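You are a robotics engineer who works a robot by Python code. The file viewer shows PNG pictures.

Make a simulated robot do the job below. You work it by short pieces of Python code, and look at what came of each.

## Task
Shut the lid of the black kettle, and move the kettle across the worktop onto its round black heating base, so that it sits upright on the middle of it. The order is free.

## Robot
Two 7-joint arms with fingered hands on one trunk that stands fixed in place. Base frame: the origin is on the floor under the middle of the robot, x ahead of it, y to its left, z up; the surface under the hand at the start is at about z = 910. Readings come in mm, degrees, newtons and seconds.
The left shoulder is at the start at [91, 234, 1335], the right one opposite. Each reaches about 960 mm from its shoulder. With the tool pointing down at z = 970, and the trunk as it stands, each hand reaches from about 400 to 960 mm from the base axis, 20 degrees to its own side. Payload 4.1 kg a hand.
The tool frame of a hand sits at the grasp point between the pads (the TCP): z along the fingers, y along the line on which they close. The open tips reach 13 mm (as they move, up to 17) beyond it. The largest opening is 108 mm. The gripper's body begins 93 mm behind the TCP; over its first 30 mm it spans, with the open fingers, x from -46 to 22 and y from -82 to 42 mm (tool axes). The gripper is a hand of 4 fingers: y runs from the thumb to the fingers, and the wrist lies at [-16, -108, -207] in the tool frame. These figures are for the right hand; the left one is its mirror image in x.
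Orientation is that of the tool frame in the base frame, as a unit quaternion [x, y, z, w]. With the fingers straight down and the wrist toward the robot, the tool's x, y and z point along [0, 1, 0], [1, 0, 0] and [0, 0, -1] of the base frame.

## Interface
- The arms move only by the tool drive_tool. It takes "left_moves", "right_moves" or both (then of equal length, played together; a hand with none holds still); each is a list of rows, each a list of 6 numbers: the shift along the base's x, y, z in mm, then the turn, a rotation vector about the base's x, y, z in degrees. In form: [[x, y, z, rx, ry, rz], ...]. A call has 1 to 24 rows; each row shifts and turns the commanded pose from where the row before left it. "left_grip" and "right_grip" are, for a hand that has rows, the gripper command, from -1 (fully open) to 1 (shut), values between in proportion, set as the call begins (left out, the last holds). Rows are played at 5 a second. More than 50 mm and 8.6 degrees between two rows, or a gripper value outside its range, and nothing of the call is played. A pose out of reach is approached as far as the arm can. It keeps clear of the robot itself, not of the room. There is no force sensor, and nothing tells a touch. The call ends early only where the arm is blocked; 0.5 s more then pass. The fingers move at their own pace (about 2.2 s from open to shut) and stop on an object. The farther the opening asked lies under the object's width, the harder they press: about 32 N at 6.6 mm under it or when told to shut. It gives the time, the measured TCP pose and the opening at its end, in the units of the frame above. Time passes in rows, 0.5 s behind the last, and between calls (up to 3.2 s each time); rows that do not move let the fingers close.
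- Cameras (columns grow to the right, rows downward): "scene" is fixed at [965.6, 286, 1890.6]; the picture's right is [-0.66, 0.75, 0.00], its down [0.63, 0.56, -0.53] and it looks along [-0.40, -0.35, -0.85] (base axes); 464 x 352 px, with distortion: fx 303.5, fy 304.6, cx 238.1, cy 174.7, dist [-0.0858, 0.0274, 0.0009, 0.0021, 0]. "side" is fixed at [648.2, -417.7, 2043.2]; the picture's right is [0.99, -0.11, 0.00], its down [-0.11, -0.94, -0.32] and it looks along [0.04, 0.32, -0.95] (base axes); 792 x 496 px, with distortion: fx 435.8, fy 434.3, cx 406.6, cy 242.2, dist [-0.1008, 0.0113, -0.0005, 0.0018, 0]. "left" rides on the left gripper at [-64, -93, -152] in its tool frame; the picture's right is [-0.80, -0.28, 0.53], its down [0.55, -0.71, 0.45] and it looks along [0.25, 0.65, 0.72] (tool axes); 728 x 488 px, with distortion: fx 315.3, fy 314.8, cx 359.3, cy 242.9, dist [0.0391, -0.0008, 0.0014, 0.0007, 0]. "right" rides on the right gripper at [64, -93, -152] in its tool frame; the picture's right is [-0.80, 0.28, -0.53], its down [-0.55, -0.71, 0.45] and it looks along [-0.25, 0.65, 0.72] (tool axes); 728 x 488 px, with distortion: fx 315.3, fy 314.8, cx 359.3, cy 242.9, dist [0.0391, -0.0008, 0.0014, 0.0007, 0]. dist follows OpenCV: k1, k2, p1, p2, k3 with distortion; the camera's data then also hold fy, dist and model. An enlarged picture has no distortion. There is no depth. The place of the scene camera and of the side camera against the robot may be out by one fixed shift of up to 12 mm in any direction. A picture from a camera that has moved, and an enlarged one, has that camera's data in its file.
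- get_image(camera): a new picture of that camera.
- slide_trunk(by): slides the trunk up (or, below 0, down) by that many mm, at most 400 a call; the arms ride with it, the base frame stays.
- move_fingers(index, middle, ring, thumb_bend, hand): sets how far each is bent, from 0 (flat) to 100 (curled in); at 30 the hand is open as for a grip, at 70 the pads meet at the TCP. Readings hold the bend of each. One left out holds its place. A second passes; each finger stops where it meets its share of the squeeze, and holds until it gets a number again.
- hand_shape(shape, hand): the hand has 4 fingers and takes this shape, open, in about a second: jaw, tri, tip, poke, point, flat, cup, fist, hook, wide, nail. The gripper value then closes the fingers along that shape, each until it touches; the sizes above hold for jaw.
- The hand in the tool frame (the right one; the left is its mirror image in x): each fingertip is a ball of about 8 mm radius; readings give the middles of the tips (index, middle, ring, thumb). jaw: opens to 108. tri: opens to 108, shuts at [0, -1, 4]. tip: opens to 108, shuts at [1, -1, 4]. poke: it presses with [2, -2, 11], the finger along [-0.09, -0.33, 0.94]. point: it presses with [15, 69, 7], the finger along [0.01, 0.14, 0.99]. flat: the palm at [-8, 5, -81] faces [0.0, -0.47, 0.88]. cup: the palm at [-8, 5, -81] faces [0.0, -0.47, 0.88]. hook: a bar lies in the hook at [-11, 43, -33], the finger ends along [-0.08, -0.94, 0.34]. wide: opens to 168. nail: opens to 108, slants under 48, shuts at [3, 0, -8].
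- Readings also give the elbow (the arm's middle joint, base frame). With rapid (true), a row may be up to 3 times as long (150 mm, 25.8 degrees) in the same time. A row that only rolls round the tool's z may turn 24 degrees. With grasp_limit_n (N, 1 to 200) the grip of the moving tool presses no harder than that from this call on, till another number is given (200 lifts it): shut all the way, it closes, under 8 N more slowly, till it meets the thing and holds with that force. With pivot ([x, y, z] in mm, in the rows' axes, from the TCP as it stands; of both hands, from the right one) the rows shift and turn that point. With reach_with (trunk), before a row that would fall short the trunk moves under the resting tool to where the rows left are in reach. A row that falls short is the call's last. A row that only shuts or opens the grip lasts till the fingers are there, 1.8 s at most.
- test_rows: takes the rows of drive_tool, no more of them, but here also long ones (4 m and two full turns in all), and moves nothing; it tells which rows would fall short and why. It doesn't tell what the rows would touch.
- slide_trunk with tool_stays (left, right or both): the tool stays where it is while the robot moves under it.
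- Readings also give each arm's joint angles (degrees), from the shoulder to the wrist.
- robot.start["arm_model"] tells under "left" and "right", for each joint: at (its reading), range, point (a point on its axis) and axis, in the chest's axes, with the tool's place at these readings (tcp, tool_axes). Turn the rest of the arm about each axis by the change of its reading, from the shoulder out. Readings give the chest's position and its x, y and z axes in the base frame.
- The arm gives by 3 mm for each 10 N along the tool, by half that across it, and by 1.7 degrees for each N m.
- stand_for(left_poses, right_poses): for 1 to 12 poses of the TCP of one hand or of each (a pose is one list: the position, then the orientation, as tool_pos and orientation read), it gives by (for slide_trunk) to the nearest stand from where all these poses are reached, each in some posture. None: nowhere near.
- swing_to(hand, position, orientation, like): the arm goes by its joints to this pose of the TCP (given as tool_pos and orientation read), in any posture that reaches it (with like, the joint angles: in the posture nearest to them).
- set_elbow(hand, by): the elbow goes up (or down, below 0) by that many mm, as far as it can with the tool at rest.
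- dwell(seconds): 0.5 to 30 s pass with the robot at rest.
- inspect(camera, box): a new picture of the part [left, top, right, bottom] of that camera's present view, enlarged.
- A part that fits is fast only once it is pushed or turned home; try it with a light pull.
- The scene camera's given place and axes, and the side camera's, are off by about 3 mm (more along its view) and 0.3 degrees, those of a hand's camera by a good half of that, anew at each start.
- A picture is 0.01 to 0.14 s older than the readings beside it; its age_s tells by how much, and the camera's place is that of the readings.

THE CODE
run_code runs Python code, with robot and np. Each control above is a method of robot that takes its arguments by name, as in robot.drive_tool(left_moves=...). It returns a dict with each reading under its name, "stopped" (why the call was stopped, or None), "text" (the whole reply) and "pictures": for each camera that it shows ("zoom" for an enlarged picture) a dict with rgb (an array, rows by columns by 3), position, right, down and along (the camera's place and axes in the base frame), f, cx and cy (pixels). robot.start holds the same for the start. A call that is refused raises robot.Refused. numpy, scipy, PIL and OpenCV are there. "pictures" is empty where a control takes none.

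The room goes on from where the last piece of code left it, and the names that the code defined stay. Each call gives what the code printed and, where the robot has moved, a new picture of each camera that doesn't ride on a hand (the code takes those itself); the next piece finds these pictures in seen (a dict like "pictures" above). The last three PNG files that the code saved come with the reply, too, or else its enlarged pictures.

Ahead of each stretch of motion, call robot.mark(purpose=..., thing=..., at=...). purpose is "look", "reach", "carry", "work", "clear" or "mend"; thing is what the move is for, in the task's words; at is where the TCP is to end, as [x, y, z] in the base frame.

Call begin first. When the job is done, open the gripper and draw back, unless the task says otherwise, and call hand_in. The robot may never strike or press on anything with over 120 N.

Request:
begin()

```text
The code runs in /workdir/runs/start0.
time_s: 0.0
left_tool_pos: [593.9, 222.0, 1364.5]
left_orientation: [0.707, 0.708, 0.0, 0.0]
left_grip_width: 107.4
left_shape: jaw
left_bend: [30.0, 30.0, 30.0, 30.0]
left_fingertips: [[-9.1, 61.3, 4.2], [9.4, 60.9, 3.0], [27.3, 62.1, -0.4], [6.6, -61.1, 1.5]]
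left_joint angles: [79.8, 66.4, -37.9, 123.7, 77.6, -103.0, 69.1]
left_elbow: [353.8, 509.7, 1397.3]
right_tool_pos: [563.4, -288.8, 1390.7]
right_orientation: [0.707, 0.707, 0.0, 0.0]
right_grip_width: 107.7
right_shape: jaw
right_bend: [30.0, 30.0, 30.0, 30.0]
right_fingertips: [[9.3, 61.0, 3.5], [-9.3, 61.6, 4.7], [-28.8, 61.7, -0.9], [-7.1, -61.5, 1.4]]
right_joint angles: [83.2, 78.8, -37.9, 101.6, -95.7, 96.9, -138.8]
right_elbow: [291.4, -543.8, 1431.8]
trunk travel left (down, up): [-825.0, 115.0]
chest position: [6.2, -1.1, 1319.3]
chest axes: [[1.0, 0.0004, -0.0039], [-0.0004, 1.0, 0.0003], [0.0039, -0.0003, 1.0]]
at 0 s; pictures: scene, side
```

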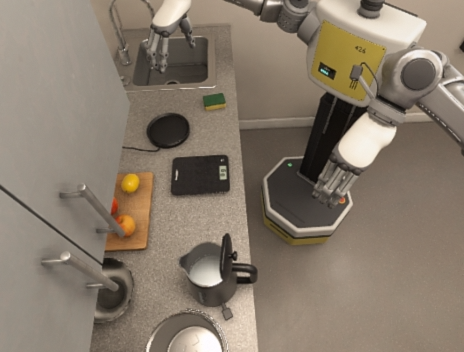

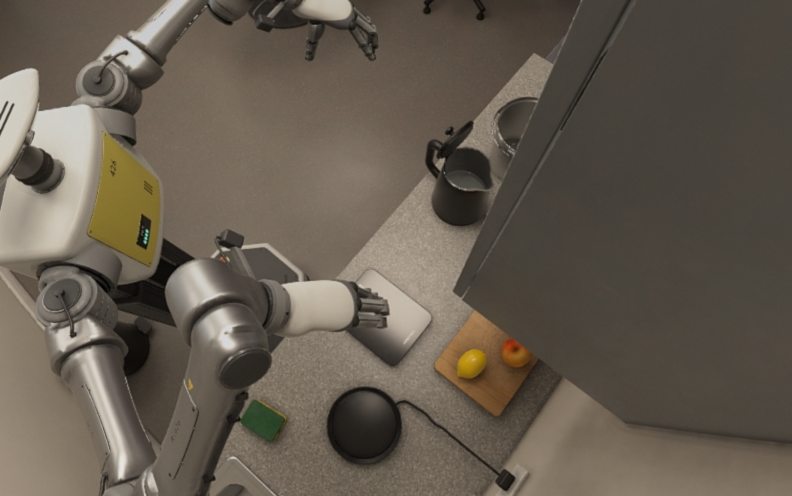

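```python
from PIL import Image
import cv2, json
print({k:v for k,v in robot.start.items() if k not in('pictures','text')})
def save(p,name,s=1):
    im=Image.fromarray(p['rgb']); 
    if s!=1: im=im.resize((int(im.width*s),int(im.height*s)),Image.LANCZOS)
    im.save(name)
z1=robot.inspect(camera='scene',box=[165,220,275,330])['pictures']['zoom']
z2=robot.inspect(camera='side',box=[400,105,530,235])['pictures']['zoom']
for z in (z1,z2): print({k:v for k,v in z.items() if k!='rgb'},z['rgb'].shape)
for k,p in robot.start['pictures'].items(): print(k,{k:v for k,v in p.items() if k!='rgb'})
save(z1,'z1.png');save(z2,'z2.png')
```

```text
{'stopped': None, 'time_s': 0.0, 'left_tool_pos': [593.9, 222.0, 1364.5], 'left_orientation': [0.707, 0.708, 0.0, 0.0], 'left_grip_width': 107.4, 'left_shape': 'jaw', 'left_bend': [30.0, 30.0, 30.0, 30.0], 'left_fingertips': [[-9.1, 61.3, 4.2], [9.4, 60.9, 3.0], [27.3, 62.1, -0.4], [6.6, -61.1, 1.5]], 'left_joint angles': [79.8, 66.4, -37.9, 123.7, 77.6, -103.0, 69.1], 'left_elbow': [353.8, 509.7, 1397.3], 'right_tool_pos': [563.4, -288.8, 1390.7], 'right_orientation': [0.707, 0.707, 0.0, 0.0], 'right_grip_width': 107.7, 'right_shape': 'jaw', 'right_bend': [30.0, 30.0, 30.0, 30.0], 'right_fingertips': [[9.3, 61.0, 3.5], [-9.3, 61.6, 4.7], [-28.8, 61.7, -0.9], [-7.1, -61.5, 1.4]], 'right_joint angles': [83.2, 78.8, -37.9, 101.6, -95.7, 96.9, -138.8], 'right_elbow': [291.4, -543.8, 1431.8], 'trunk travel left (down, up)': [-825.0, 115.0], 'chest position': [6.2, -1.1, 1319.3], 'chest axes': [[1.0, 0.0004, -0.0039], [-0.0004, 1.0, 0.0003], [0.0039, -0.0003, 1.0]], 'arm_model': {'left': {'at': [79.77, 66.44, -37.94, 123.7, 77.61, -103.02, 69.1], 'range': [[-66.0, 170.0], [-23.0, 147.0], [-147.0, 147.0], [2.0, 144.0], [-164.0, 164.0], [-115.0,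 115.0], [-172.0, 172.0]], 'point': [[64.8, 166.1, 0.5], [86.2, 234.4, 17.7], [159.9, 321.5, 30.9], [350.7, 506.1, 79.1], [392.8, 419.6, 132.9], [472.5, 238.6, 257.6], [506.0, 238.7, 213.9]], 'axis': [[0.0012, -0.9554, -0.2952], [0.1739, -0.2905, 0.9409], [-0.6419, -0.758, -0.1154], [0.482, -0.2819, -0.8296], [-0.14, 0.9099, -0.3905], [-0.7413, -0.3577, -0.5679], [-0.608, -0.0004, 0.7939]], 'slides': [False, False, False, False, False, False, False], 'tcp': [582.4, 222.5, 51.5], 'tool_axes': [[-0.001, 1.0, -0.0003], [1.0, 0.001, 0.0078], [0.0078, -0.0003, -1.0]]}, 'right': {'at': [83.17, 78.76, -37.86, 101.6, -95.73, 96.93, -138.8], 'range': [[-66.0, 170.0], [-23.0, 147.0], [-147.0, 147.0], [2.0, 144.0], [-164.0, 164.0], [-115.0, 115.0], [-172.0, 172.0]], 'point': [[64.8, -165.2, 0.6], [86.3, -233.1, 19.0], [140.5, -331.6, 42.9], [286.8, -545.7, 117.7], [360.3, -499.9, 186.0], [442.8, -304.1, 283.2], [476.2, -304.0, 239.5]], 'axis': [[-0.0012, -0.9552, 0.2958], [-0.1152, -0.2937, -0.9489], [0.4718, -0.8568, 0.2079], [-0.6194, -0.1543, 0.7698], [0.5198, 0.6542, 0.5494], [-0.5236, 0.7521, -0.4002], [0.6074, 0.0002, -0.7944]], 'slides': [False, False, False, False, False, False, False], 'tcp': [552.5, -287.8, 77.0], 'tool_axes': [[-0.0005, 1.0, -0.0002], [1.0, 0.0005, 0.0071], [0.0071, -0.0002, -1.0]]}}}
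{'position': array([ 965.6,  286. , 1890.6]), 'right': array([-0.6632,  0.7484,  0.    ]), 'down': array([ 0.6325,  0.5605, -0.5345]), 'along': array([-0.4   , -0.3545, -0.8452]), 'f': 947.3, 'cx': 290.7, 'cy': -141.2, 'age_s': 0.038} (354, 464, 3)
{'position': array([ 648.2, -417.7, 2043.2]), 'right': array([ 0.9937, -0.1117,  0.    ]), 'down': array([-0.1057, -0.9403, -0.3236]), 'along': array([ 0.0362,  0.3215, -0.9462]), 'f': 1635.3, 'cx': 173.4, 'cy': 525.4, 'age_s': 0.016} (498, 792, 3)
scene {'position': array([ 965.6,  286. , 1890.6]), 'right': array([-0.6632,  0.7484,  0.    ]), 'down': array([ 0.6325,  0.5605, -0.5345]), 'along': array([-0.4   , -0.3545, -0.8452]), 'f': 303.5, 'cx': 238.1, 'cy': 174.7, 'fy': 304.6, 'dist': array([-0.0858,  0.0274,  0.0009,  0.0021,  0.    ]), 'model': 'radial', 'age_s': 0.038}
right {'position': array([ 471.7, -224.8, 1541.4]), 'right': array([ 0.2839, -0.7988,  0.5304]), 'down': array([-0.7071, -0.548 , -0.4469]), 'along': array([ 0.6477, -0.2482, -0.7204]), 'f': 315.3, 'cx': 359.3, 'cy': 242.9, 'fy': 314.8, 'dist': array([ 0.0391, -0.0008,  0.0014,  0.0007,  0.    ]), 'model': 'radial', 'age_s': 0.042}
left {'position': array([ 499.1,  156.8, 1517.1]), 'right': array([-0.2808, -0.7973, -0.5342]), 'down': array([-0.706 ,  0.5487, -0.4478]), 'along': array([ 0.6501,  0.2513, -0.717 ]), 'f': 315.3, 'cx': 359.3, 'cy': 242.9, 'fy': 314.8, 'dist': array([ 0.0391, -0.0008,  0.0014,  0.0007,  0.    ]), 'model': 'radial', 'age_s': 0.024}
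side {'position': array([ 648.2, -417.7, 2043.2]), 'right': array([ 0.9937, -0.1117,  0.    ]), 'down': array([-0.1057, -0.9403, -0.3236]), 'along': array([ 0.0362,  0.3215, -0.9462]), 'f': 435.8, 'cx': 406.6, 'cy': 242.2, 'fy': 434.3, 'dist': array([-0.1008,  0.0113, -0.0005,  0.0018,  0.    ]), 'model': 'radial', 'age_s': 0.016}
at 0 s; pictures: z1.png, z2.png
```

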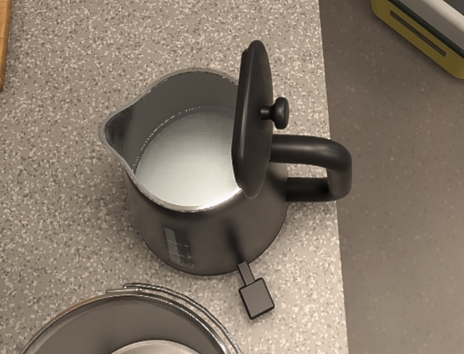

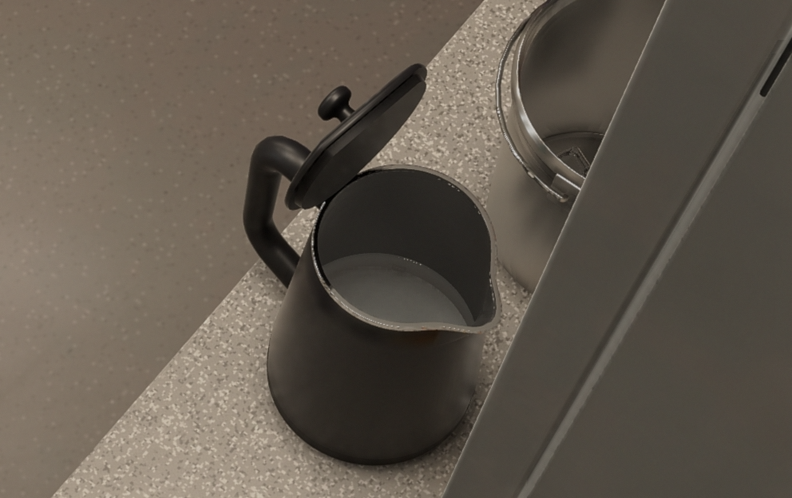

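```python
pl=robot.get_image(camera='left')['pictures']['left']; pr=robot.get_image(camera='right')['pictures']['right']
save(pl,'l.png',1.5);save(pr,'r.png',1.5)
ps=robot.start['pictures']['scene']; pd=robot.start['pictures']['side']
save(ps,'s.png',3)
```

```text
at 0 s; pictures: l.png, r.png, s.png
```

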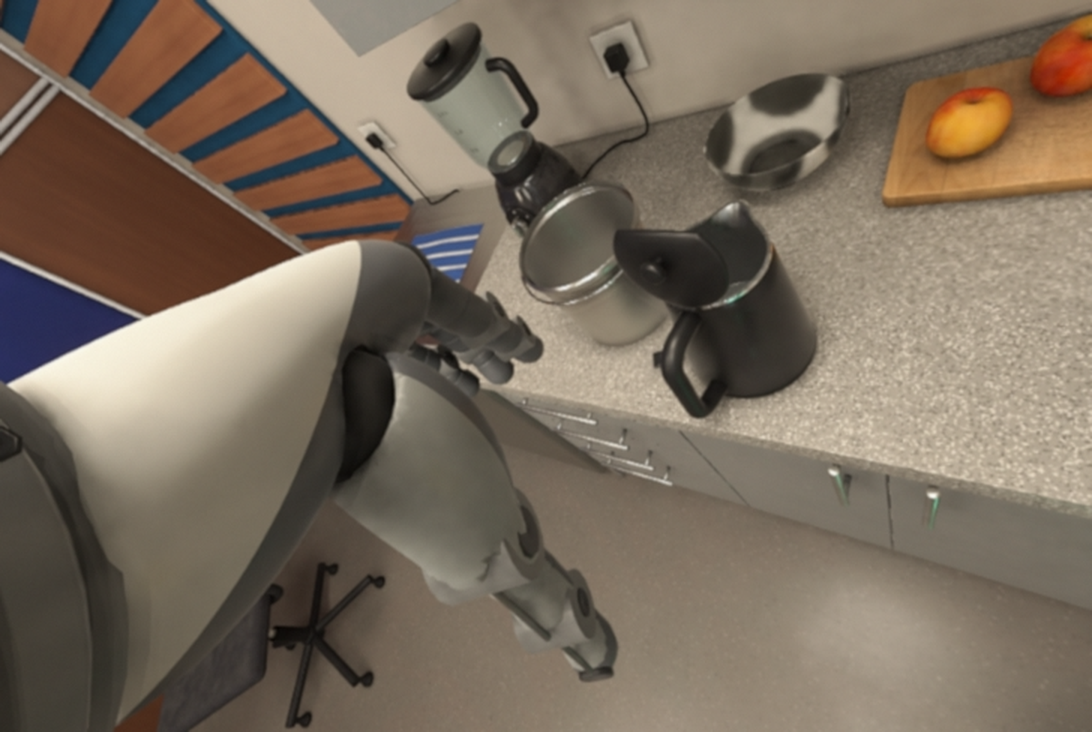

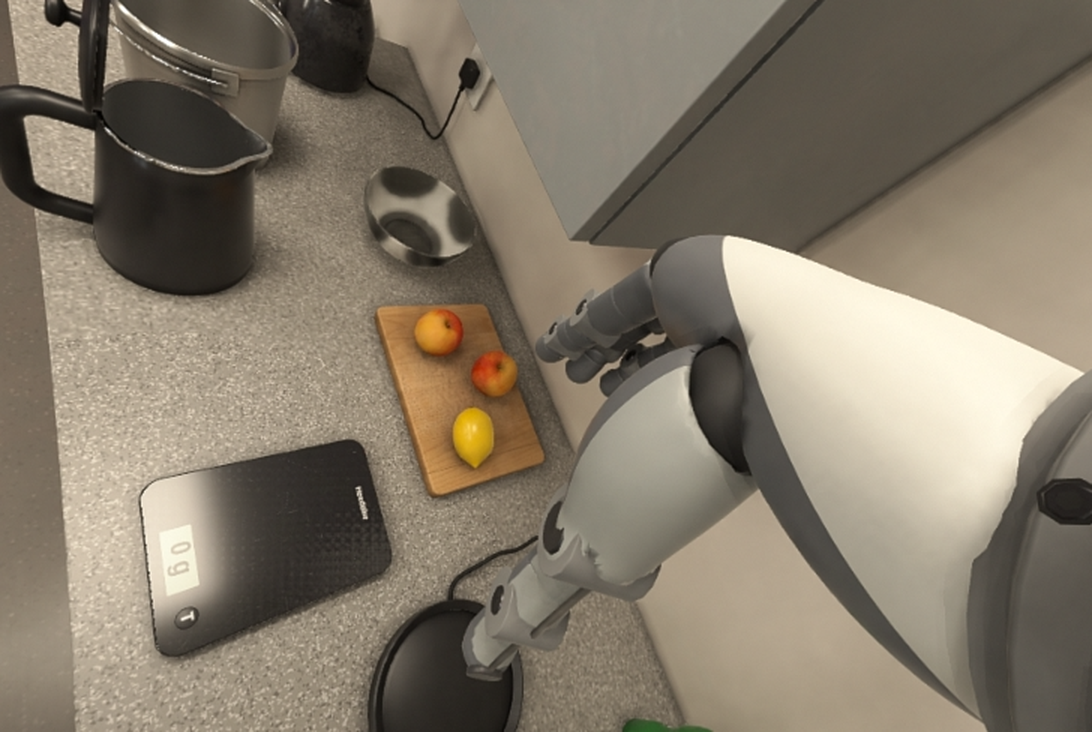

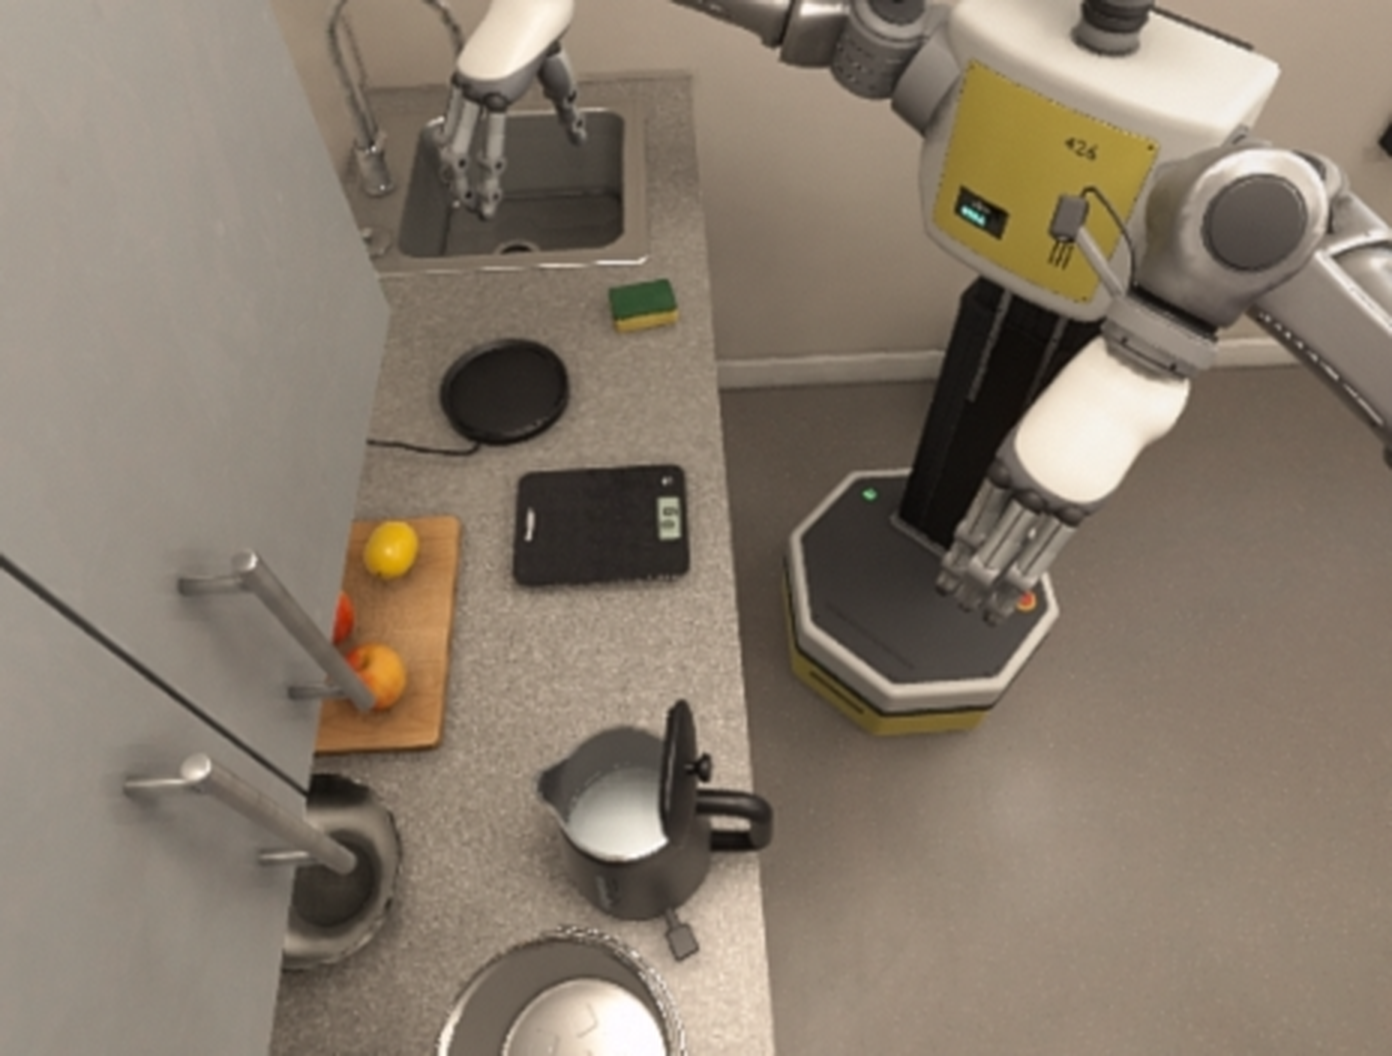

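```python
z3=robot.inspect(camera='left',box=[390,115,570,295])['pictures']['zoom']
z4=robot.inspect(camera='right',box=[0,0,210,200])['pictures']['zoom']
save(z1,'z1.png',2);save(z3,'z3.png',2);save(z4,'z4.png',2)
for z in (z3,z4): print({k:v for k,v in z.items() if k!='rgb'},z['rgb'].shape)
def ray(p,u,v):
    f=p['f']; fy=p.get('fy',f)
    if 'dist' in p and p['dist'] is not None:
        K=np.array([[f,0,p['cx']],[0,fy,p['cy']],[0,0,1.]])
        x,y=cv2.undistortPoints(np.array([[[u,v]]],float),K,np.array(p['dist'],float))[0,0]
    else: x=(u-p['cx'])/f;y=(v-p['cy'])/fy
    d=x*p['right']+y*p['down']+p['along']
    return np.array(p['position'],float),d/np.linalg.norm(d)
def onz(p,u,v,z):
    o,d=ray(p,u,v); return o+d*(z-o[2])/d[2]
def tri(*obs):
    A=np.zeros((3,3));b=np.zeros(3);R=[]
    for p,u,v in obs:
        o,d=ray(p,u,v);M=np.eye(3)-np.outer(d,d);A+=M;b+=M@o;R.append((o,M))
    x=np.linalg.solve(A,b)
    return x.round(1),[round(float(np.linalg.norm(M@(x-o))),1) for o,M in R]
def proj(p,X):
    X=np.atleast_2d(X)-p['position']
    c=np.stack([X@p['right'],X@p['down'],X@p['along']],1)
    f=p['f']; fy=p.get('fy',f)
    K=np.array([[f,0,p['cx']],[0,fy,p['cy']],[0,0,1.]])
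    d=np.array(p['dist'],float) if p.get('dist') is not None else np.zeros(5)
    return cv2.projectPoints(c,np.zeros(3),np.zeros(3),K,d)[0][:,0]
```

```text
{'position': array([ 499.1,  156.8, 1517.1]), 'right': array([-0.2808, -0.7973, -0.5342]), 'down': array([-0.706 ,  0.5487, -0.4478]), 'along': array([ 0.6501,  0.2513, -0.717 ]), 'f': 852.3, 'cx': 43.0, 'cy': 344.4, 'age_s': 0.024} (485, 728, 3)
{'position': array([ 471.7, -224.8, 1541.4]), 'right': array([ 0.2839, -0.7988,  0.5304]), 'down': array([-0.7071, -0.548 , -0.4469]), 'along': array([ 0.6477, -0.2482, -0.7204]), 'f': 782.6, 'cx': 895.9, 'cy': 588.6, 'age_s': 0.042} (485, 728, 3)
at 0 s; pictures: z1.png, z3.png, z4.png
```

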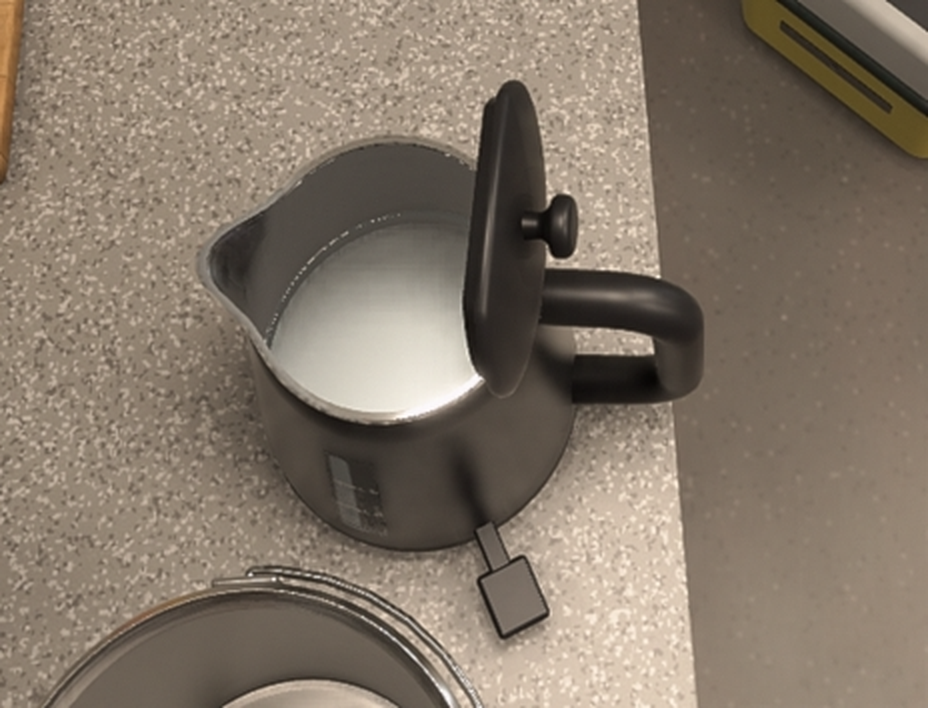

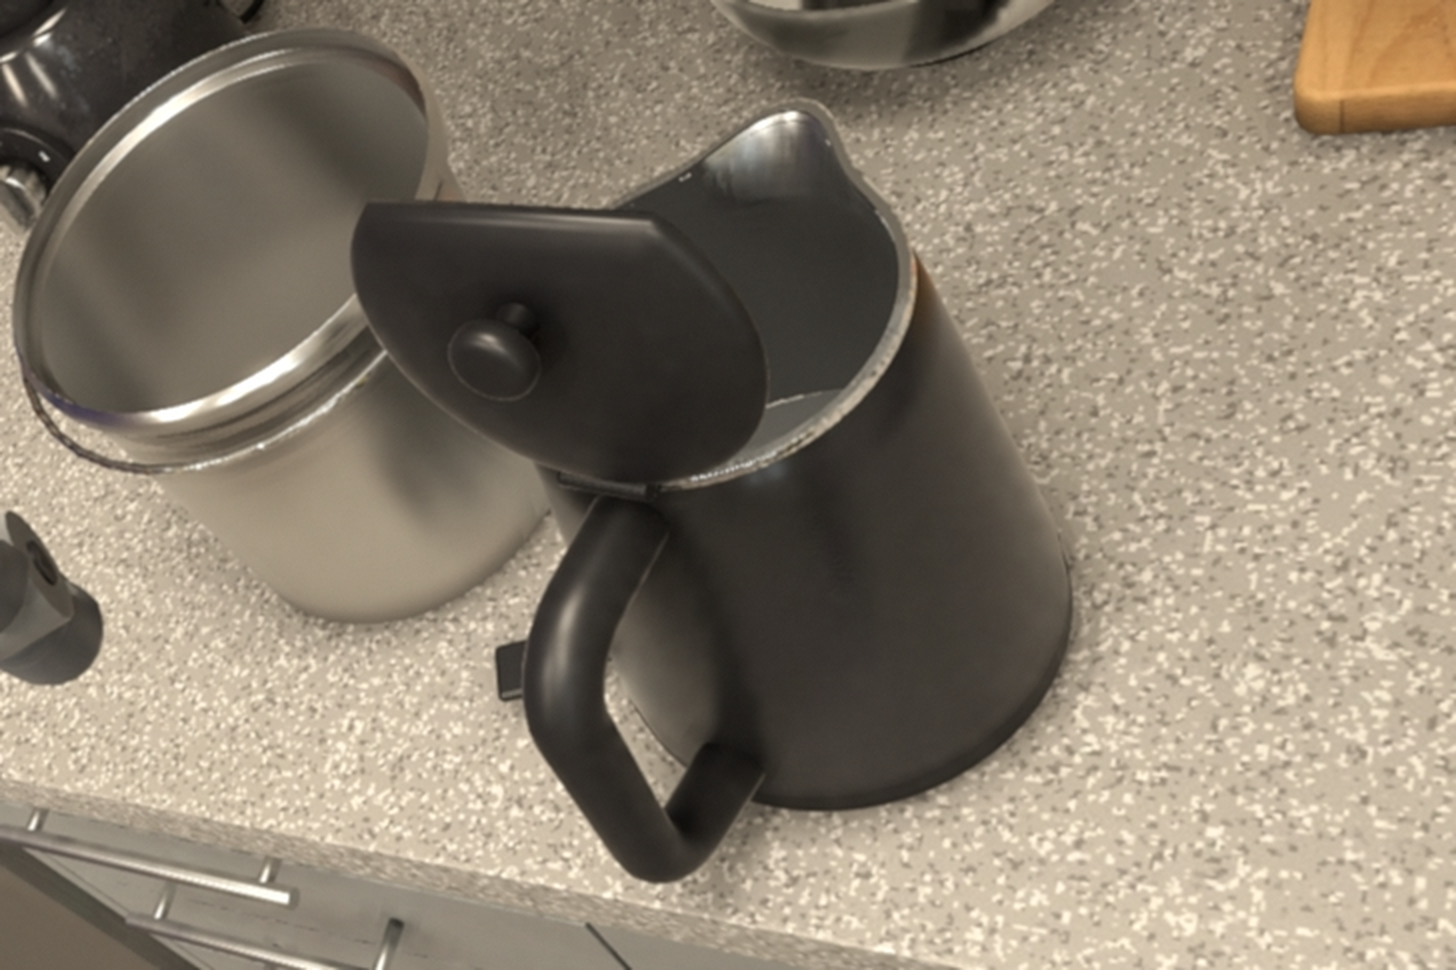

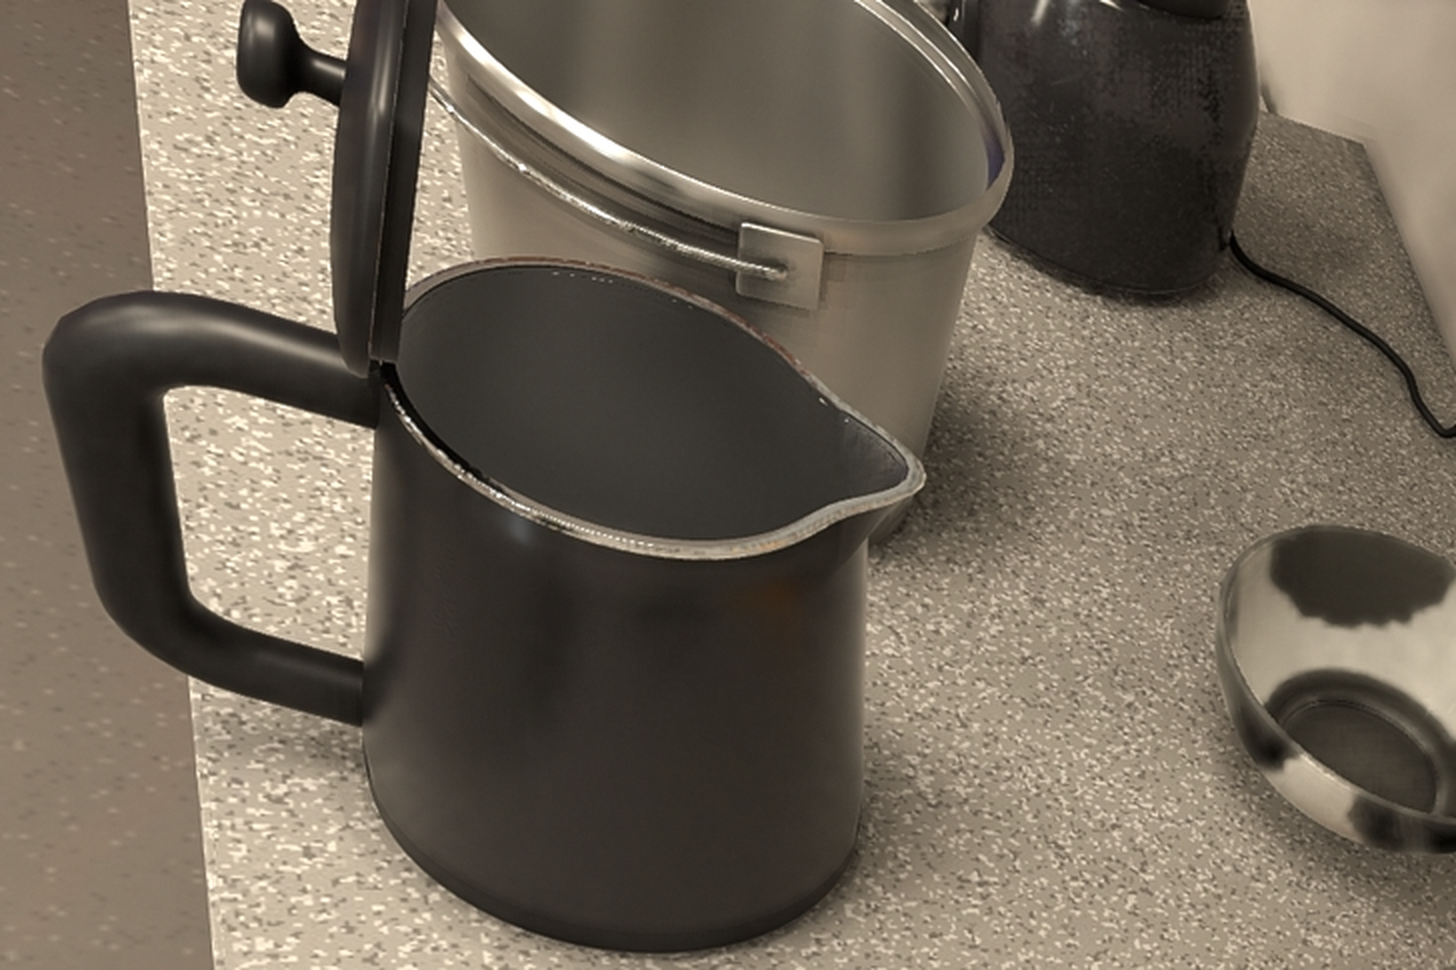

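```python
print('spout',tri((z1,199/2,262/2),(z2,498,318),(z3,810/2,100/2),(z4,924/2,480/2)))
print('spout hands',tri((z3,810/2,100/2),(z4,924/2,480/2)))
print('spout fixed',tri((z1,199/2,262/2),(z2,498,318)))
print('knob',tri((z1,565/2,226/2),(z2,334,103),(z3,495/2,357/2),(z4,265/2,52/2)))
print('knob hands',tri((z3,495/2,357/2),(z4,265/2,52/2)))
print('knob fixed',tri((z1,565/2,226/2),(z2,334,103)))
print('hinge',tri((z3,608/2,489/2),(z4,383/2,355/2)))
print('handle top corner',tri((z1,680/2,305/2),(z2,267,155),(z3,568/2,670/2),(z4,110/2,350/2)))
print('handle low corner',tri((z1,680/2,380/2),(z2,258,232),(z3,660/2,850/2),(z4,150/2,620/2)))
print('switch',tri((z1,514/2,595/2),(z3,525/2,668/2)))
b1=robot.inspect(camera='scene',box=[135,95,205,165])['pictures']['zoom']
b2=robot.inspect(camera='side',box=[310,375,420,475])['pictures']['zoom']
b3=robot.inspect(camera='right',box=[225,365,375,488])['pictures']['zoom']
save(b1,'b1.png',2);save(b2,'b2.png',1.5);save(b3,'b3.png',1.5)
```

```text
spout (array([ 901.8,   13.3, 1106.3]), [3.3, 2.7, 0.6, 3.6])
spout hands (array([ 905.5,   11.5, 1102.6]), [0.3, 0.3])
spout fixed (array([ 901.3,   15.4, 1108.4]), [2.0, 2.0])
knob (array([ 809. ,  134.3, 1187.7]), [3.6, 2.8, 3.1, 2.9])
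knob hands (array([ 815.1,  136.2, 1183.9]), [0.4, 0.4])
knob fixed (array([ 806.9,  134.6, 1183.8]), [2.0, 2.0])
hinge (array([ 827.5,  127.7, 1094.7]), [1.2, 1.2])
handle top corner (array([ 779.9,  166.8, 1086.3]), [7.6, 5.7, 6.6, 3.0])
handle low corner (array([778.7, 175.6, 969.4]), [5.1, 6.8, 5.0, 1.1])
switch (array([893.3, 182.1, 946.8]), [1.1, 1.1])
at 0 s; pictures: b1.png, b2.png, b3.png
```

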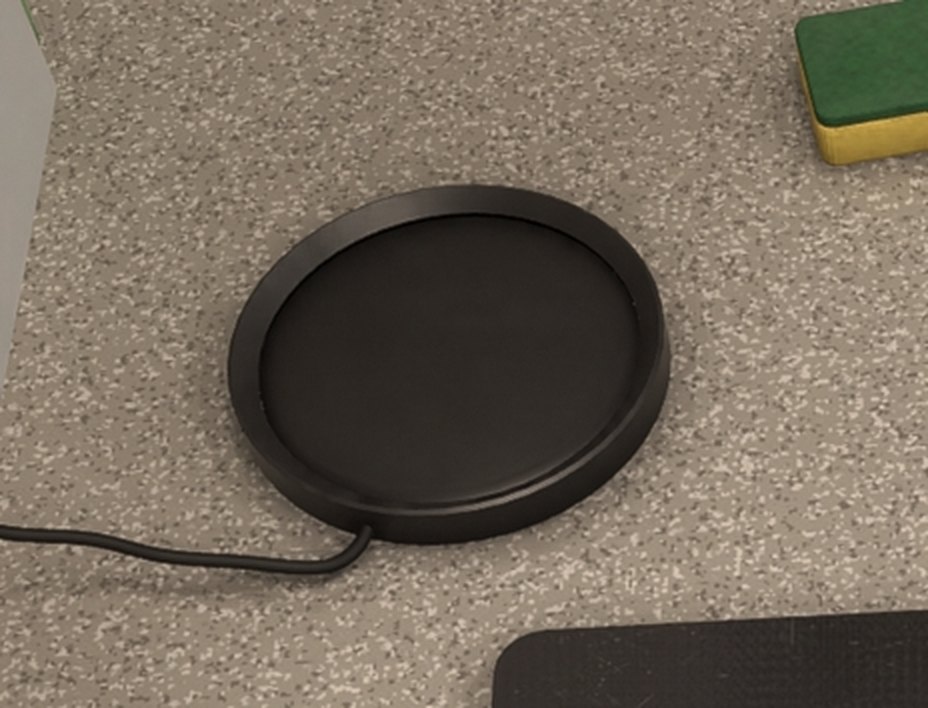

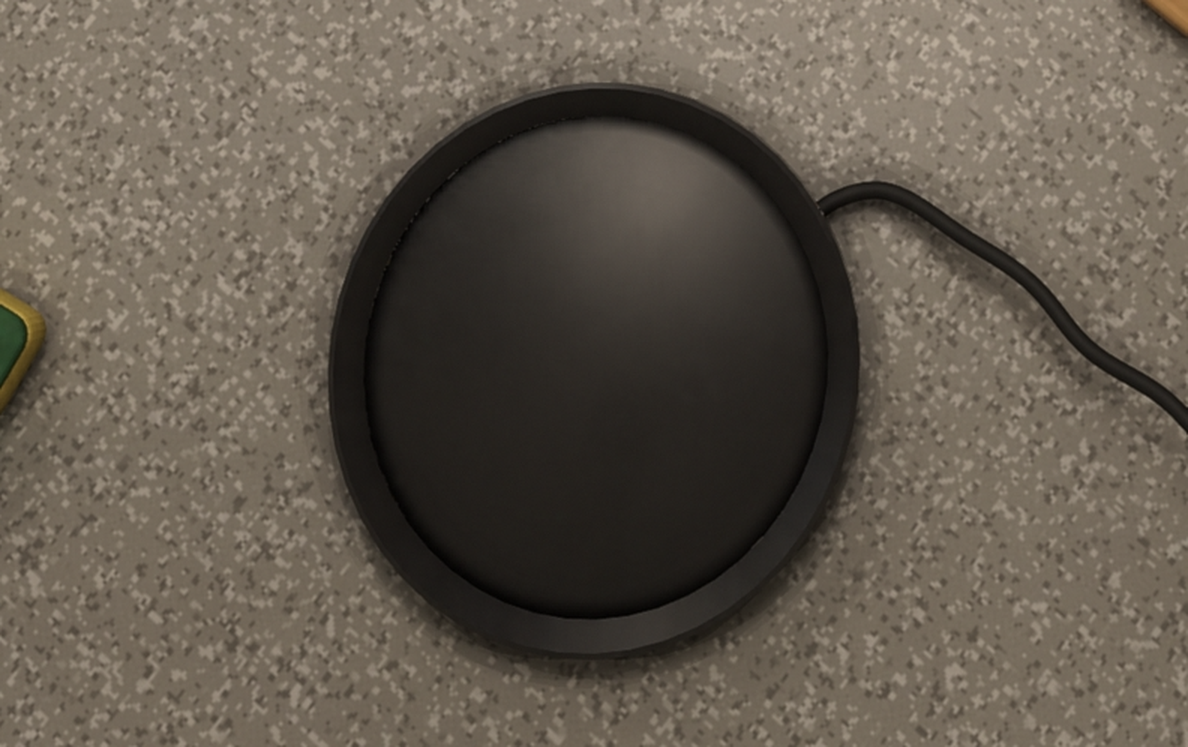

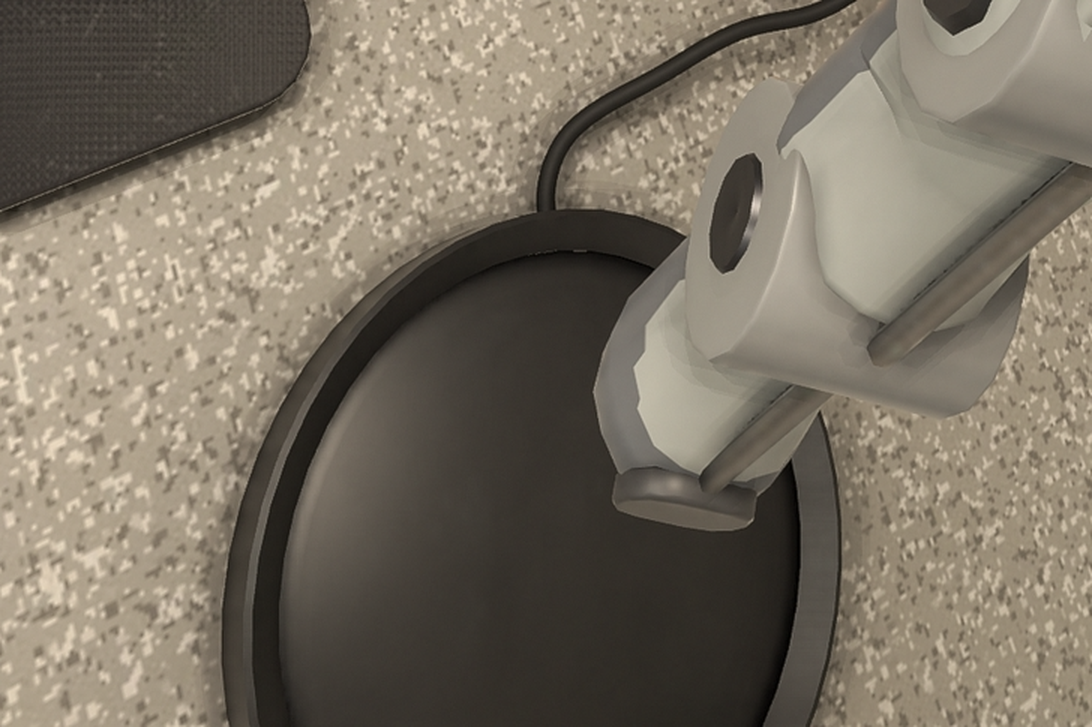

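```python
from scipy.optimize import least_squares
def circfit(p,pts,s,z):
    P=np.array([onz(p,u/s,v/s,z) for u,v in pts])
    r=least_squares(lambda q:np.hypot(P[:,0]-q[0],P[:,1]-q[1])-q[2],[P[:,0].mean(),P[:,1].mean(),80])
    return r.x.round(1),np.abs(r.fun).max().round(1)
I1=[(260,372),(290,290),(370,232),(470,213),(570,237),(636,300),(280,440),(330,483)]
I2=[(365,380),(400,245),(460,172),(600,116),(740,165),(828,350),(790,495),(700,585),(590,619),(470,580),(390,485)]
I3=[(570,251),(430,300),(330,425),(282,620),(800,530),(790,660),(650,266)]
O1=[(229,365),(260,270),(350,207),(470,184),(580,208),(640,260),(664,330),(620,430),(520,495),(420,513),(300,483),(245,425)]
O2=[(329,385),(350,270),(430,152),(600,83),(720,113),(820,210),(859,350),(830,490),(720,615),(590,655),(470,625),(370,520)]
O3=[(560,209),(842,560),(830,440),(820,700),(243,640),(270,470),(350,340),(450,245),(680,234)]
for z in (915,920,925,930,935):
    print(z,'in',circfit(b1,I1,2,z),circfit(b2,I2,1.5,z),circfit(b3,I3,1.5,z))
    print(z,'out',circfit(b1,O1,2,z),circfit(b2,O2,1.5,z),circfit(b3,O3,1.5,z))
F1=[(300,497),(340,535),(400,551),(460,545),(530,505),(570,440)]
F2=[(267,372),(280,412),(320,450),(375,465),(430,452),(460,425)]
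F3=[(770,806),(850,809),(940,780),(1020,715),(1068,635),(1072,580),(640,718)]
F4=[(364,760),(390,835),(470,905),(570,942),(660,953),(760,937),(830,895),(858,850)]
for z in (905,910,915):
    print(z,'foot',circfit(z1,F1,2,z),circfit(z2,F2,1,z),circfit(z3,F3,2,z),circfit(z4,F4,2,z))
R1=[(270,375),(320,412),(390,424),(450,408),(483,383),(470,158),(400,136),(330,152)]
R2=[(311,245),(322,285),(355,318),(400,331),(380,166),(440,174),(480,203),(496,245),(335,195)]
R3=[(690,489),(780,461),(860,400),(905,325),(916,270),(895,215),(630,200)]
R4=[(385,395),(440,470),(520,520),(620,553),(710,561),(410,285),(460,264),(530,255),(620,268),(720,303),(780,345)]
for z in (1085,1090,1095,1100):
    print(z,'rim',circfit(z1,R1,2,z),circfit(z2,R2,1,z),circfit(z3,R3,2,z),circfit(z4,R4,2,z))
```

```text
915 in (array([ 531.2, -494.3,   80.2]), np.float64(1.3)) (array([ 536.7, -490.9,   79.5]), np.float64(0.6)) (array([ 539.7, -491.3,   80.8]), np.float64(0.8))
915 out (array([ 528.2, -500.8,   91.3]), np.float64(2.4)) (array([ 536.1, -490.7,   90.9]), np.float64(0.9)) (array([ 539.9, -493.6,   92.9]), np.float64(1.2))
920 in (array([ 533.4, -490.3,   79.8]), np.float64(1.3)) (array([ 537.2, -490.6,   79.1]), np.float64(0.6)) (array([ 539.1, -489.2,   80.1]), np.float64(0.8))
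920 out (array([ 530.4, -496.7,   90.9]), np.float64(2.4)) (array([ 536.6, -490.4,   90.5]), np.float64(0.8)) (array([ 539.4, -491.5,   92.1]), np.float64(1.2))
925 in (array([ 535.6, -486.3,   79.4]), np.float64(1.3)) (array([ 537.7, -490.3,   78.8]), np.float64(0.6)) (array([ 538.6, -487.1,   79.5]), np.float64(0.8))
925 out (array([ 532.6, -492.7,   90.4]), np.float64(2.4)) (array([ 537.1, -490.1,   90.1]), np.float64(0.8)) (array([ 538.8, -489.3,   91.4]), np.float64(1.2))
930 in (array([ 537.9, -482.3,   78.9]), np.float64(1.3)) (array([ 538.2, -489.9,   78.4]), np.float64(0.6)) (array([ 538.1, -484.9,   78.8]), np.float64(0.8))
930 out (array([ 534.9, -488.7,   89.9]), np.float64(2.4)) (array([ 537.6, -489.8,   89.6]), np.float64(0.8)) (array([ 538.3, -487.2,   90.7]), np.float64(1.2))
935 in (array([ 540.1, -478.3,   78.5]), np.float64(1.3)) (array([ 538.7, -489.6,   78.1]), np.float64(0.6)) (array([ 537.5, -482.8,   78.2]), np.float64(0.8))
935 out (array([ 537.1, -484.6,   89.5]), np.float64(2.4)) (array([ 538.1, -489.4,   89.2]), np.float64(0.8)) (array([ 537.7, -485. ,   89.9]), np.float64(1.2))
905 foot (array([848.6,  75.4,  79.5]), np.float64(1.0)) (array([856.4,  79.2,  80.3]), np.float64(0.4)) (array([865.8,  77.7,  80.9]), np.float64(1.6)) (array([862.7,  81.1,  81. ]), np.float64(0.3))
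910 foot (array([849.2,  76.5,  79.1]), np.float64(1.0)) (array([855.5,  77. ,  80. ]), np.float64(0.4)) (array([862.8,  78.4,  80.2]), np.float64(1.5)) (array([859.6,  78.7,  80.3]), np.float64(0.3))
915 foot (array([849.8,  77.5,  78.7]), np.float64(0.9)) (array([854.6,  74.8,  79.6]), np.float64(0.4)) (array([859.8,  79. ,  79.6]), np.float64(1.5)) (array([856.5,  76.3,  79.7]), np.float64(0.3))
1085 rim (array([848.4,  71.9,  61.1]), np.float64(0.6)) (array([857.3,  82.9,  61.1]), np.float64(2.0)) (array([872.2,  75.6,  62.1]), np.float64(0.6)) (array([873.2,  88.1,  64.2]), np.float64(1.3))
1090 rim (array([849.1,  73.2,  60.7]), np.float64(0.6)) (array([856.2,  80.3,  60.8]), np.float64(2.0)) (array([867.9,  76.6,  61.4]), np.float64(0.6)) (array([868.8,  84.7,  63.5]), np.float64(1.3))
1095 rim (array([849.9,  74.6,  60.4]), np.float64(0.6)) (array([855.1,  77.7,  60.5]), np.float64(2.0)) (array([863.6,  77.5,  60.6]), np.float64(0.6)) (array([864.4,  81.3,  62.8]), np.float64(1.2))
1100 rim (array([850.6,  75.9,  60. ]), np.float64(0.6)) (array([854. ,  75. ,  60.1]), np.float64(2.0)) (array([859.3,  78.5,  59.9]), np.float64(0.6)) (array([860. ,  77.9,  62.1]), np.float64(1.2))
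at 0 s; pictures: none, as the robot has not moved
```

```python
def plane(p,a,b,s):
    o,d1=ray(p,a[0]/s,a[1]/s);_,d2=ray(p,b[0]/s,b[1]/s);n=np.cross(d1,d2);n/=np.linalg.norm(n);return n,n@o
def lineat(pls,axis,val):
    A=np.array([n for n,c in pls]);b=np.array([c for n,c in pls])
    oth=[i for i in range(3) if i!=axis]
    x=np.linalg.lstsq(A[:,oth],b-A[:,axis]*val,rcond=None)[0];X=np.zeros(3);X[oth]=x;X[axis]=val
    return X.round(1),(A@X-b).round(1)
V=[plane(z3,(575,735),(645,840),2),plane(z4,(108,420),(143,590),2)]
for z in (990,1030,1070): print('bar',lineat(V,2,z))
T=[plane(z3,(632,520),(575,630),2),plane(z4,(370,388),(200,340),2)]
for y in (135,160): print('top',lineat(T,1,y))
L=[plane(z3,(690,825),(735,760),2),plane(z4,(210,653),(355,692),2)]
for y in (145,165): print('low',lineat(L,1,y))
C=np.array([860,78,910.])
# azimuth from fixed cameras
print('z1 top',onz(z1,545/2,297/2,1080),onz(z1,650/2,303/2,1080),'low',onz(z1,575/2,380/2,965),onz(z1,660/2,380/2,965))
print('lid corners',tri((z3,368/2,203/2),(z2,423,68)),tri((z3,652/2,213/2),(z2,312,160)))
# room
print('edge',onz(pd,533,54,910),onz(pd,335,280,910),onz(ps,692/3,80/3,910),onz(ps,770/3,1000/3,910),onz(pr,40/1.5,280/1.5,910),onz(pr,75/1.5,720/1.5,910))
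print('cab corner',tri((pd,454,291),(pr,571/1.5,239/1.5),(ps,388/3,305/3)))
print('cab back',tri((pd,560,374),(pr,800/1.5,250/1.5)))
print('scale',[onz(pd,u,v,928).round() for u,v in[(370,267),(432,316),(394,366)]],[onz(ps,u/3,v/3,928).round() for u,v in[(518,475),(685,465),(690,570),(513,580)]])
print('sponge',onz(pd,263,420,940))
P3=[(15,300),(100,130),(310,30),(420,80),(445,170),(300,365),(130,430),(40,390)]
P4=[(440,10),(560,130),(740,212),(900,235),(1000,200),(1012,130),(950,30)]
for z in (1060,1080,1100,1120): print('pail',z,circfit(z3,P3,2,z),circfit(z4,P4,2,z))
W2=[(328,265),(370,253),(420,262),(455,288),(473,320)]
for z in (960,980,1000,1020): print('water',z,[np.hypot(*(onz(z2,u,v,z)[:2]-[855,77])).round(1) for u,v in W2])
```

```text
bar (array([782.5, 178.6, 990. ]), array([ 0., -0.]))
bar (array([ 784.3,  177.2, 1030. ]), array([ 0., -0.]))
bar (array([ 786.2,  175.9, 1070. ]), array([0., 0.]))
top (array([ 816.4,  135. , 1084.4]), array([0., 0.]))
top (array([ 795.7,  160. , 1088.8]), array([-0.,  0.]))
low (array([810.6, 145. , 941.9]), array([0., 0.]))
low (array([799.5, 165. , 943.9]), array([0., 0.]))
z1 top [ 809.83075327  127.30617924 1080.        ] [ 782.2104288   162.27280801 1080.        ] low [807.19957693 141.55303316 965.        ] [780.51513493 171.66557296 965.        ]
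lid corners (array([ 861.9,  138.3, 1208.9]), [2.7, 2.7]) (array([ 790.8,   86.5, 1211. ]), [7.7, 7.7])
edge [1183.21154571  580.54633148  910.        ] [ 488.82995633 -117.98866192  910.        ] [-213.14055838 -816.31147703  910.        ] [874.69971536 277.20191944 910.        ] [729.06026343 127.05726657 910.        ] [ 421.69945159 -181.28506935  910.        ]
cab corner (array([ 738. , -275.5, 1365.3]), [2.5, 1.8, 1.8])
cab back (array([ 858.1, -432.5, 1415.9]), [10.4, 10.4])
scale [array([586., -97., 928.]), array([ 733., -245.,  928.]), array([ 623., -359.,  928.])] [array([ 623., -359.,  928.]), array([ 467., -207.,  928.]), array([579., -96., 928.]), array([ 731., -247.,  928.])]
sponge [ 295.03366352 -456.023825    940.        ]
pail 1060 (array([1093.1,  186.9,  103.5]), np.float64(4.0)) (array([1090.6,  212.8,  102.4]), np.float64(1.9))
pail 1080 (array([1067.1,  185.6,   99. ]), np.float64(3.9)) (array([1064.9,  194.7,   98.1]), np.float64(1.8))
pail 1100 (array([1041.2,  184.3,   94.5]), np.float64(3.7)) (array([1039.2,  176.5,   93.9]), np.float64(1.8))
pail 1120 (array([1015.2,  183. ,   89.9]), np.float64(3.5)) (array([1013.5,  158.3,   89.6]), np.float64(1.7))
water 960 [np.float64(69.3), np.float64(69.5), np.float64(69.9), np.float64(70.1), np.float64(70.5)]
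water 980 [np.float64(61.8), np.float64(59.0), np.float64(59.0), np.float64(61.4), np.float64(65.1)]
water 1000 [np.float64(55.3), np.float64(48.8), np.float64(48.1), np.float64(53.5), np.float64(61.1)]
water 1020 [np.float64(50.3), np.float64(39.0), np.float64(37.4), np.float64(46.8), np.float64(58.7)]
at 0 s; pictures: none, as the robot has not moved
```

```python
from scipy.spatial.transform import Rotation as Rot
az=np.radians(127.5); er=np.array([np.cos(az),np.sin(az),0]); et=np.array([np.sin(az),-np.cos(az),0]); ez=np.array([0,0,1.])
C=np.array([860,78,0.])
def rtz(X): X=np.array(X)-C; return np.array([X@er,X@et,X[2]]).round(1)
def W(r,t,z): return C+r*er+t*et+z*ez
def onplane(p,u,v,P0,n):
    o,d=ray(p,u,v); return o+d*((P0-o)@n)/(d@n)
for n,(u,v) in dict(out1=(55,420),in1=(165,420),out2=(88,560),in2=(186,560),topu=(270,312),topd=(250,395),lowu=(300,643),lowd=(280,707),hinge=(382,362),knobtop=(240,50),knobroot=(340,80)).items():
    print(n,rtz(onplane(z4,u/2,v/2,C,et)))
# bar width from the left camera
for (a,b) in [((555,775),(622,745)),((608,850),(665,810))]:
    print('w',rtz(onplane(z3,a[0]/2,a[1]/2,W(125,0,0),er)),rtz(onplane(z3,b[0]/2,b[1]/2,W(125,0,0),er)))
print('w top',rtz(onz(z1,600/2,270/2,1085)),rtz(onz(z1,600/2,326/2,1085)))
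print('knob',rtz([815.1,136.2,1183.9]),'hinge',rtz([827.5,127.7,1094.7]),'spout',rtz([905.5,11.5,1102.6]),'switch',rtz([893.3,182.1,946.8]),'pail',rtz([1052,185,1090]))
for r in (45,50,55,60): print(r,'lid',[rtz(onplane(z3,u/2,v/2,W(r,0,0),er)) for u,v in[(368,203),(652,213),(515,320),(620,482)]], rtz(onplane(z2,423,68,W(r,0,0),er)))
def Rtool(azd,pitch):
    a=np.radians(azd);p=np.radians(pitch)
    z=np.array([np.cos(a)*np.cos(p),np.sin(a)*np.cos(p),-np.sin(p)]);y=np.array([-np.sin(a),np.cos(a),0]);return Rot.from_matrix(np.stack([np.cross(y,z),y,z],1))
def rows_to(p0,R0,wps):
    out=[]
    for p,R in wps:
        out.append(list(np.array(p)-p0)+list(np.degrees((R*R0.inv()).as_rotvec())));p0=np.array(p,float);R0=R
    return [[float(x) for x in r] for r in out]
p0=np.array(robot.start['left_tool_pos']);R0=Rot.from_quat(robot.start['left_orientation'])
wps=[(W(110,0,1200),Rtool(-52.5,45)),(W(-20,0,1120),Rtool(-52.5,50)),(W(150,0,1150),Rtool(-52.5,20)),(W(85,-30,1040),Rtool(-52.5,0)),(W(85,-30,1110),Rtool(-52.5,0)),([510,-405,1110],Rtool(-85,0)),([510,-405,1055],Rtool(-85,0))]
r=robot.test_rows(left_moves=rows_to(p0,R0,wps));print(r['text'])
```

```text
out1 [ 134.9   -0.  1045.6]
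in1 [ 111.2   -0.  1054.3]
out2 [138.2   0.  989. ]
in2 [115.3  -0.  996.4]
topu [  82.7   -0.  1103.1]
topd [  91.     0.  1070.9]
lowu [ 92.3   0.  965. ]
lowd [101.5   0.  929.3]
hinge [  59.8    0.  1094.6]
knobtop [  78.4   -0.  1181.8]
knobroot [  60.1   -0.  1182.1]
w [ 125.    21.7 1018.6] [ 125.   -18.  1065.2]
w [125.   26.1 950.1] [ 125.   -16.2 1015.6]
w top [  92.2  -21.4 1085. ] [  93.8    1.9 1085. ]
knob [ 7.3500e+01 -2.0000e-01  1.1839e+03] hinge [  59.2    4.5 1094.7] spout [ -80.5   -4.4 1102.6] switch [ 62.3  89.8 946.8] pail [ -32.   217.5 1090. ]
45 lid [array([  45. ,   43.1, 1207.5]), array([  45. ,  -39. , 1208.3]), array([  45. ,   17.7, 1158.9]), array([  45. ,   14. , 1075.6])] [  45.    34.3 1210.4]
50 lid [array([  50. ,   37.1, 1214. ]), array([  50. ,  -43.2, 1214.9]), array([  50. ,   12.3, 1166.5]), array([  50. ,    8.6, 1084.9])] [  50.    42.5 1196.9]
55 lid [array([  55. ,   31.2, 1220.5]), array([  55. ,  -47.4, 1221.4]), array([  55. ,    6.9, 1174. ]), array([  55. ,    3.3, 1094.2])] [  55.    50.6 1183.5]
60 lid [array([  60. ,   25.3, 1227.1]), array([  60. ,  -51.6, 1227.9]), array([  60. ,    1.5, 1181.6]), array([  60. ,   -2. , 1103.5])] [  60.    58.8 1170. ]
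left hand would fall short: row 7 (row 7: the arm would meet the robot's body; short by 49.0 mm and 0.0 degrees; the last pose is in reach with the trunk moved by -50.0 mm; with reach_with the robot looks for a place from which the rows are in reach)
left fingertips at the last pose, as now bent (base frame): [[569.0, -403.0, 1065.0], [569.0, -403.0, 1046.0], [569.0, -399.0, 1028.0], [447.0, -412.0, 1049.0]]
at 0 s; pictures: scene, side
```

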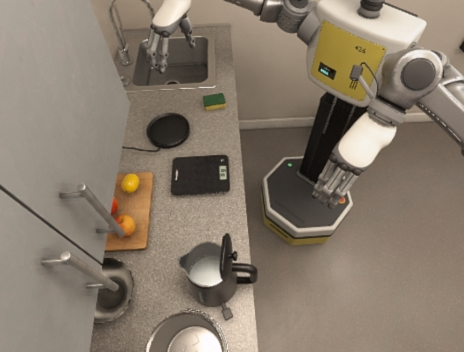

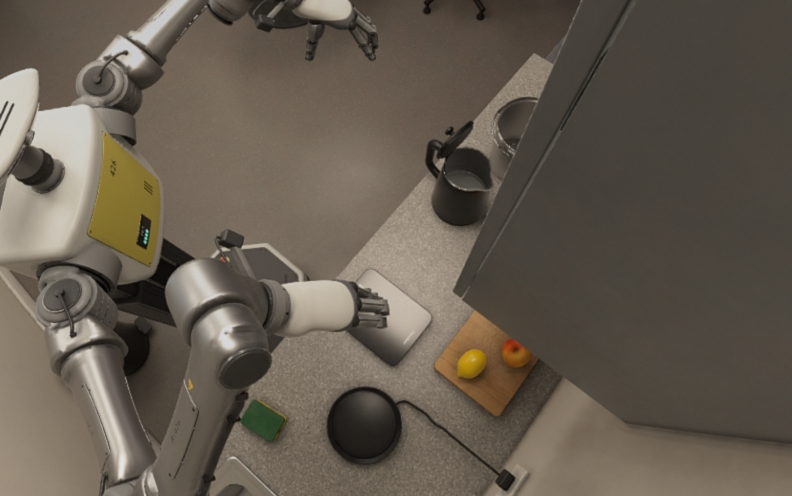

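```python
B=np.array([538,-489,0.])
def tcp_for(Ck,azd,z,bar=(35,-42)):
    R=Rtool(azd,0).as_matrix()
    return Ck+np.array([0,0,z])-R[:,2]*124-R[:,1]*bar[0]-R[:,2]*bar[1]
for azd in (-40,-55,-70,-85,-100,-115,-130):
    w=wps[:5]+[(tcp_for((C+B)/2,(azd-52.5)/2,1110),Rtool((azd-52.5)/2,0)),(tcp_for(B,azd,1110),Rtool(azd,0)),(tcp_for(B,azd,1055),Rtool(azd,0))]
    r=robot.test_rows(left_moves=rows_to(p0,R0,w));print(azd,w[-1][0].round(),r['text'].split('\n')[0])
    print('   ',robot.stand_for(left_poses=[list(map(float,p))+list(map(float,R.as_quat())) for p,R in w])['text'])
```

```text
-40 [ 453. -463. 1055.] left hand would fall short: row 7, 8 (row 7: the arm would meet the robot's body; short by 225.0 mm and 5.0 degrees; no clear posture reaches the last pose from here; with reach_with the robot looks for a place from which the rows are in reach)
    by: None
-55 [ 462. -442. 1055.] left hand would fall short: row 7, 8 (row 7: the arm would meet the robot's body; short by 150.0 mm and 1.0 degrees; no clear posture reaches the last pose from here; it does with the tool turned by [0.0, 0.0, -30.0] degrees about the base axes; with reach_with the robot looks for a place from which the rows are in reach)
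    by: None
-70 [ 477. -424. 1055.] left hand would fall short: row 7, 8 (row 7: the arm would meet the robot's body; short by 74.0 mm and 2.0 degrees; the last pose is in reach with the trunk moved by -50.0 mm; with reach_with the robot looks for a place from which the rows are in reach)
    by: -100.0
-85 [ 496. -410. 1055.] left hand would fall short: row 8 (row 8: the arm would meet the robot's body; short by 52.0 mm and 0.0 degrees; the last pose is in reach with the trunk moved by -50.0 mm; with reach_with the robot looks for a place from which the rows are in reach)
    by: -100.0
-100 [ 518. -402. 1055.] left hand would fall short: row 8 (row 8: the arm would meet the robot's body; short by 32.0 mm and 0.0 degrees; another posture of the arm reaches the last pose; with reach_with the robot looks for a place from which the rows are in reach)
    by: -100.0
-115 [ 541. -400. 1055.] every row is in reach
    by: -200.0
-130 [ 564. -404. 1055.] every row is in reach
    by: -200.0
at 0 s; pictures: scene, side
```

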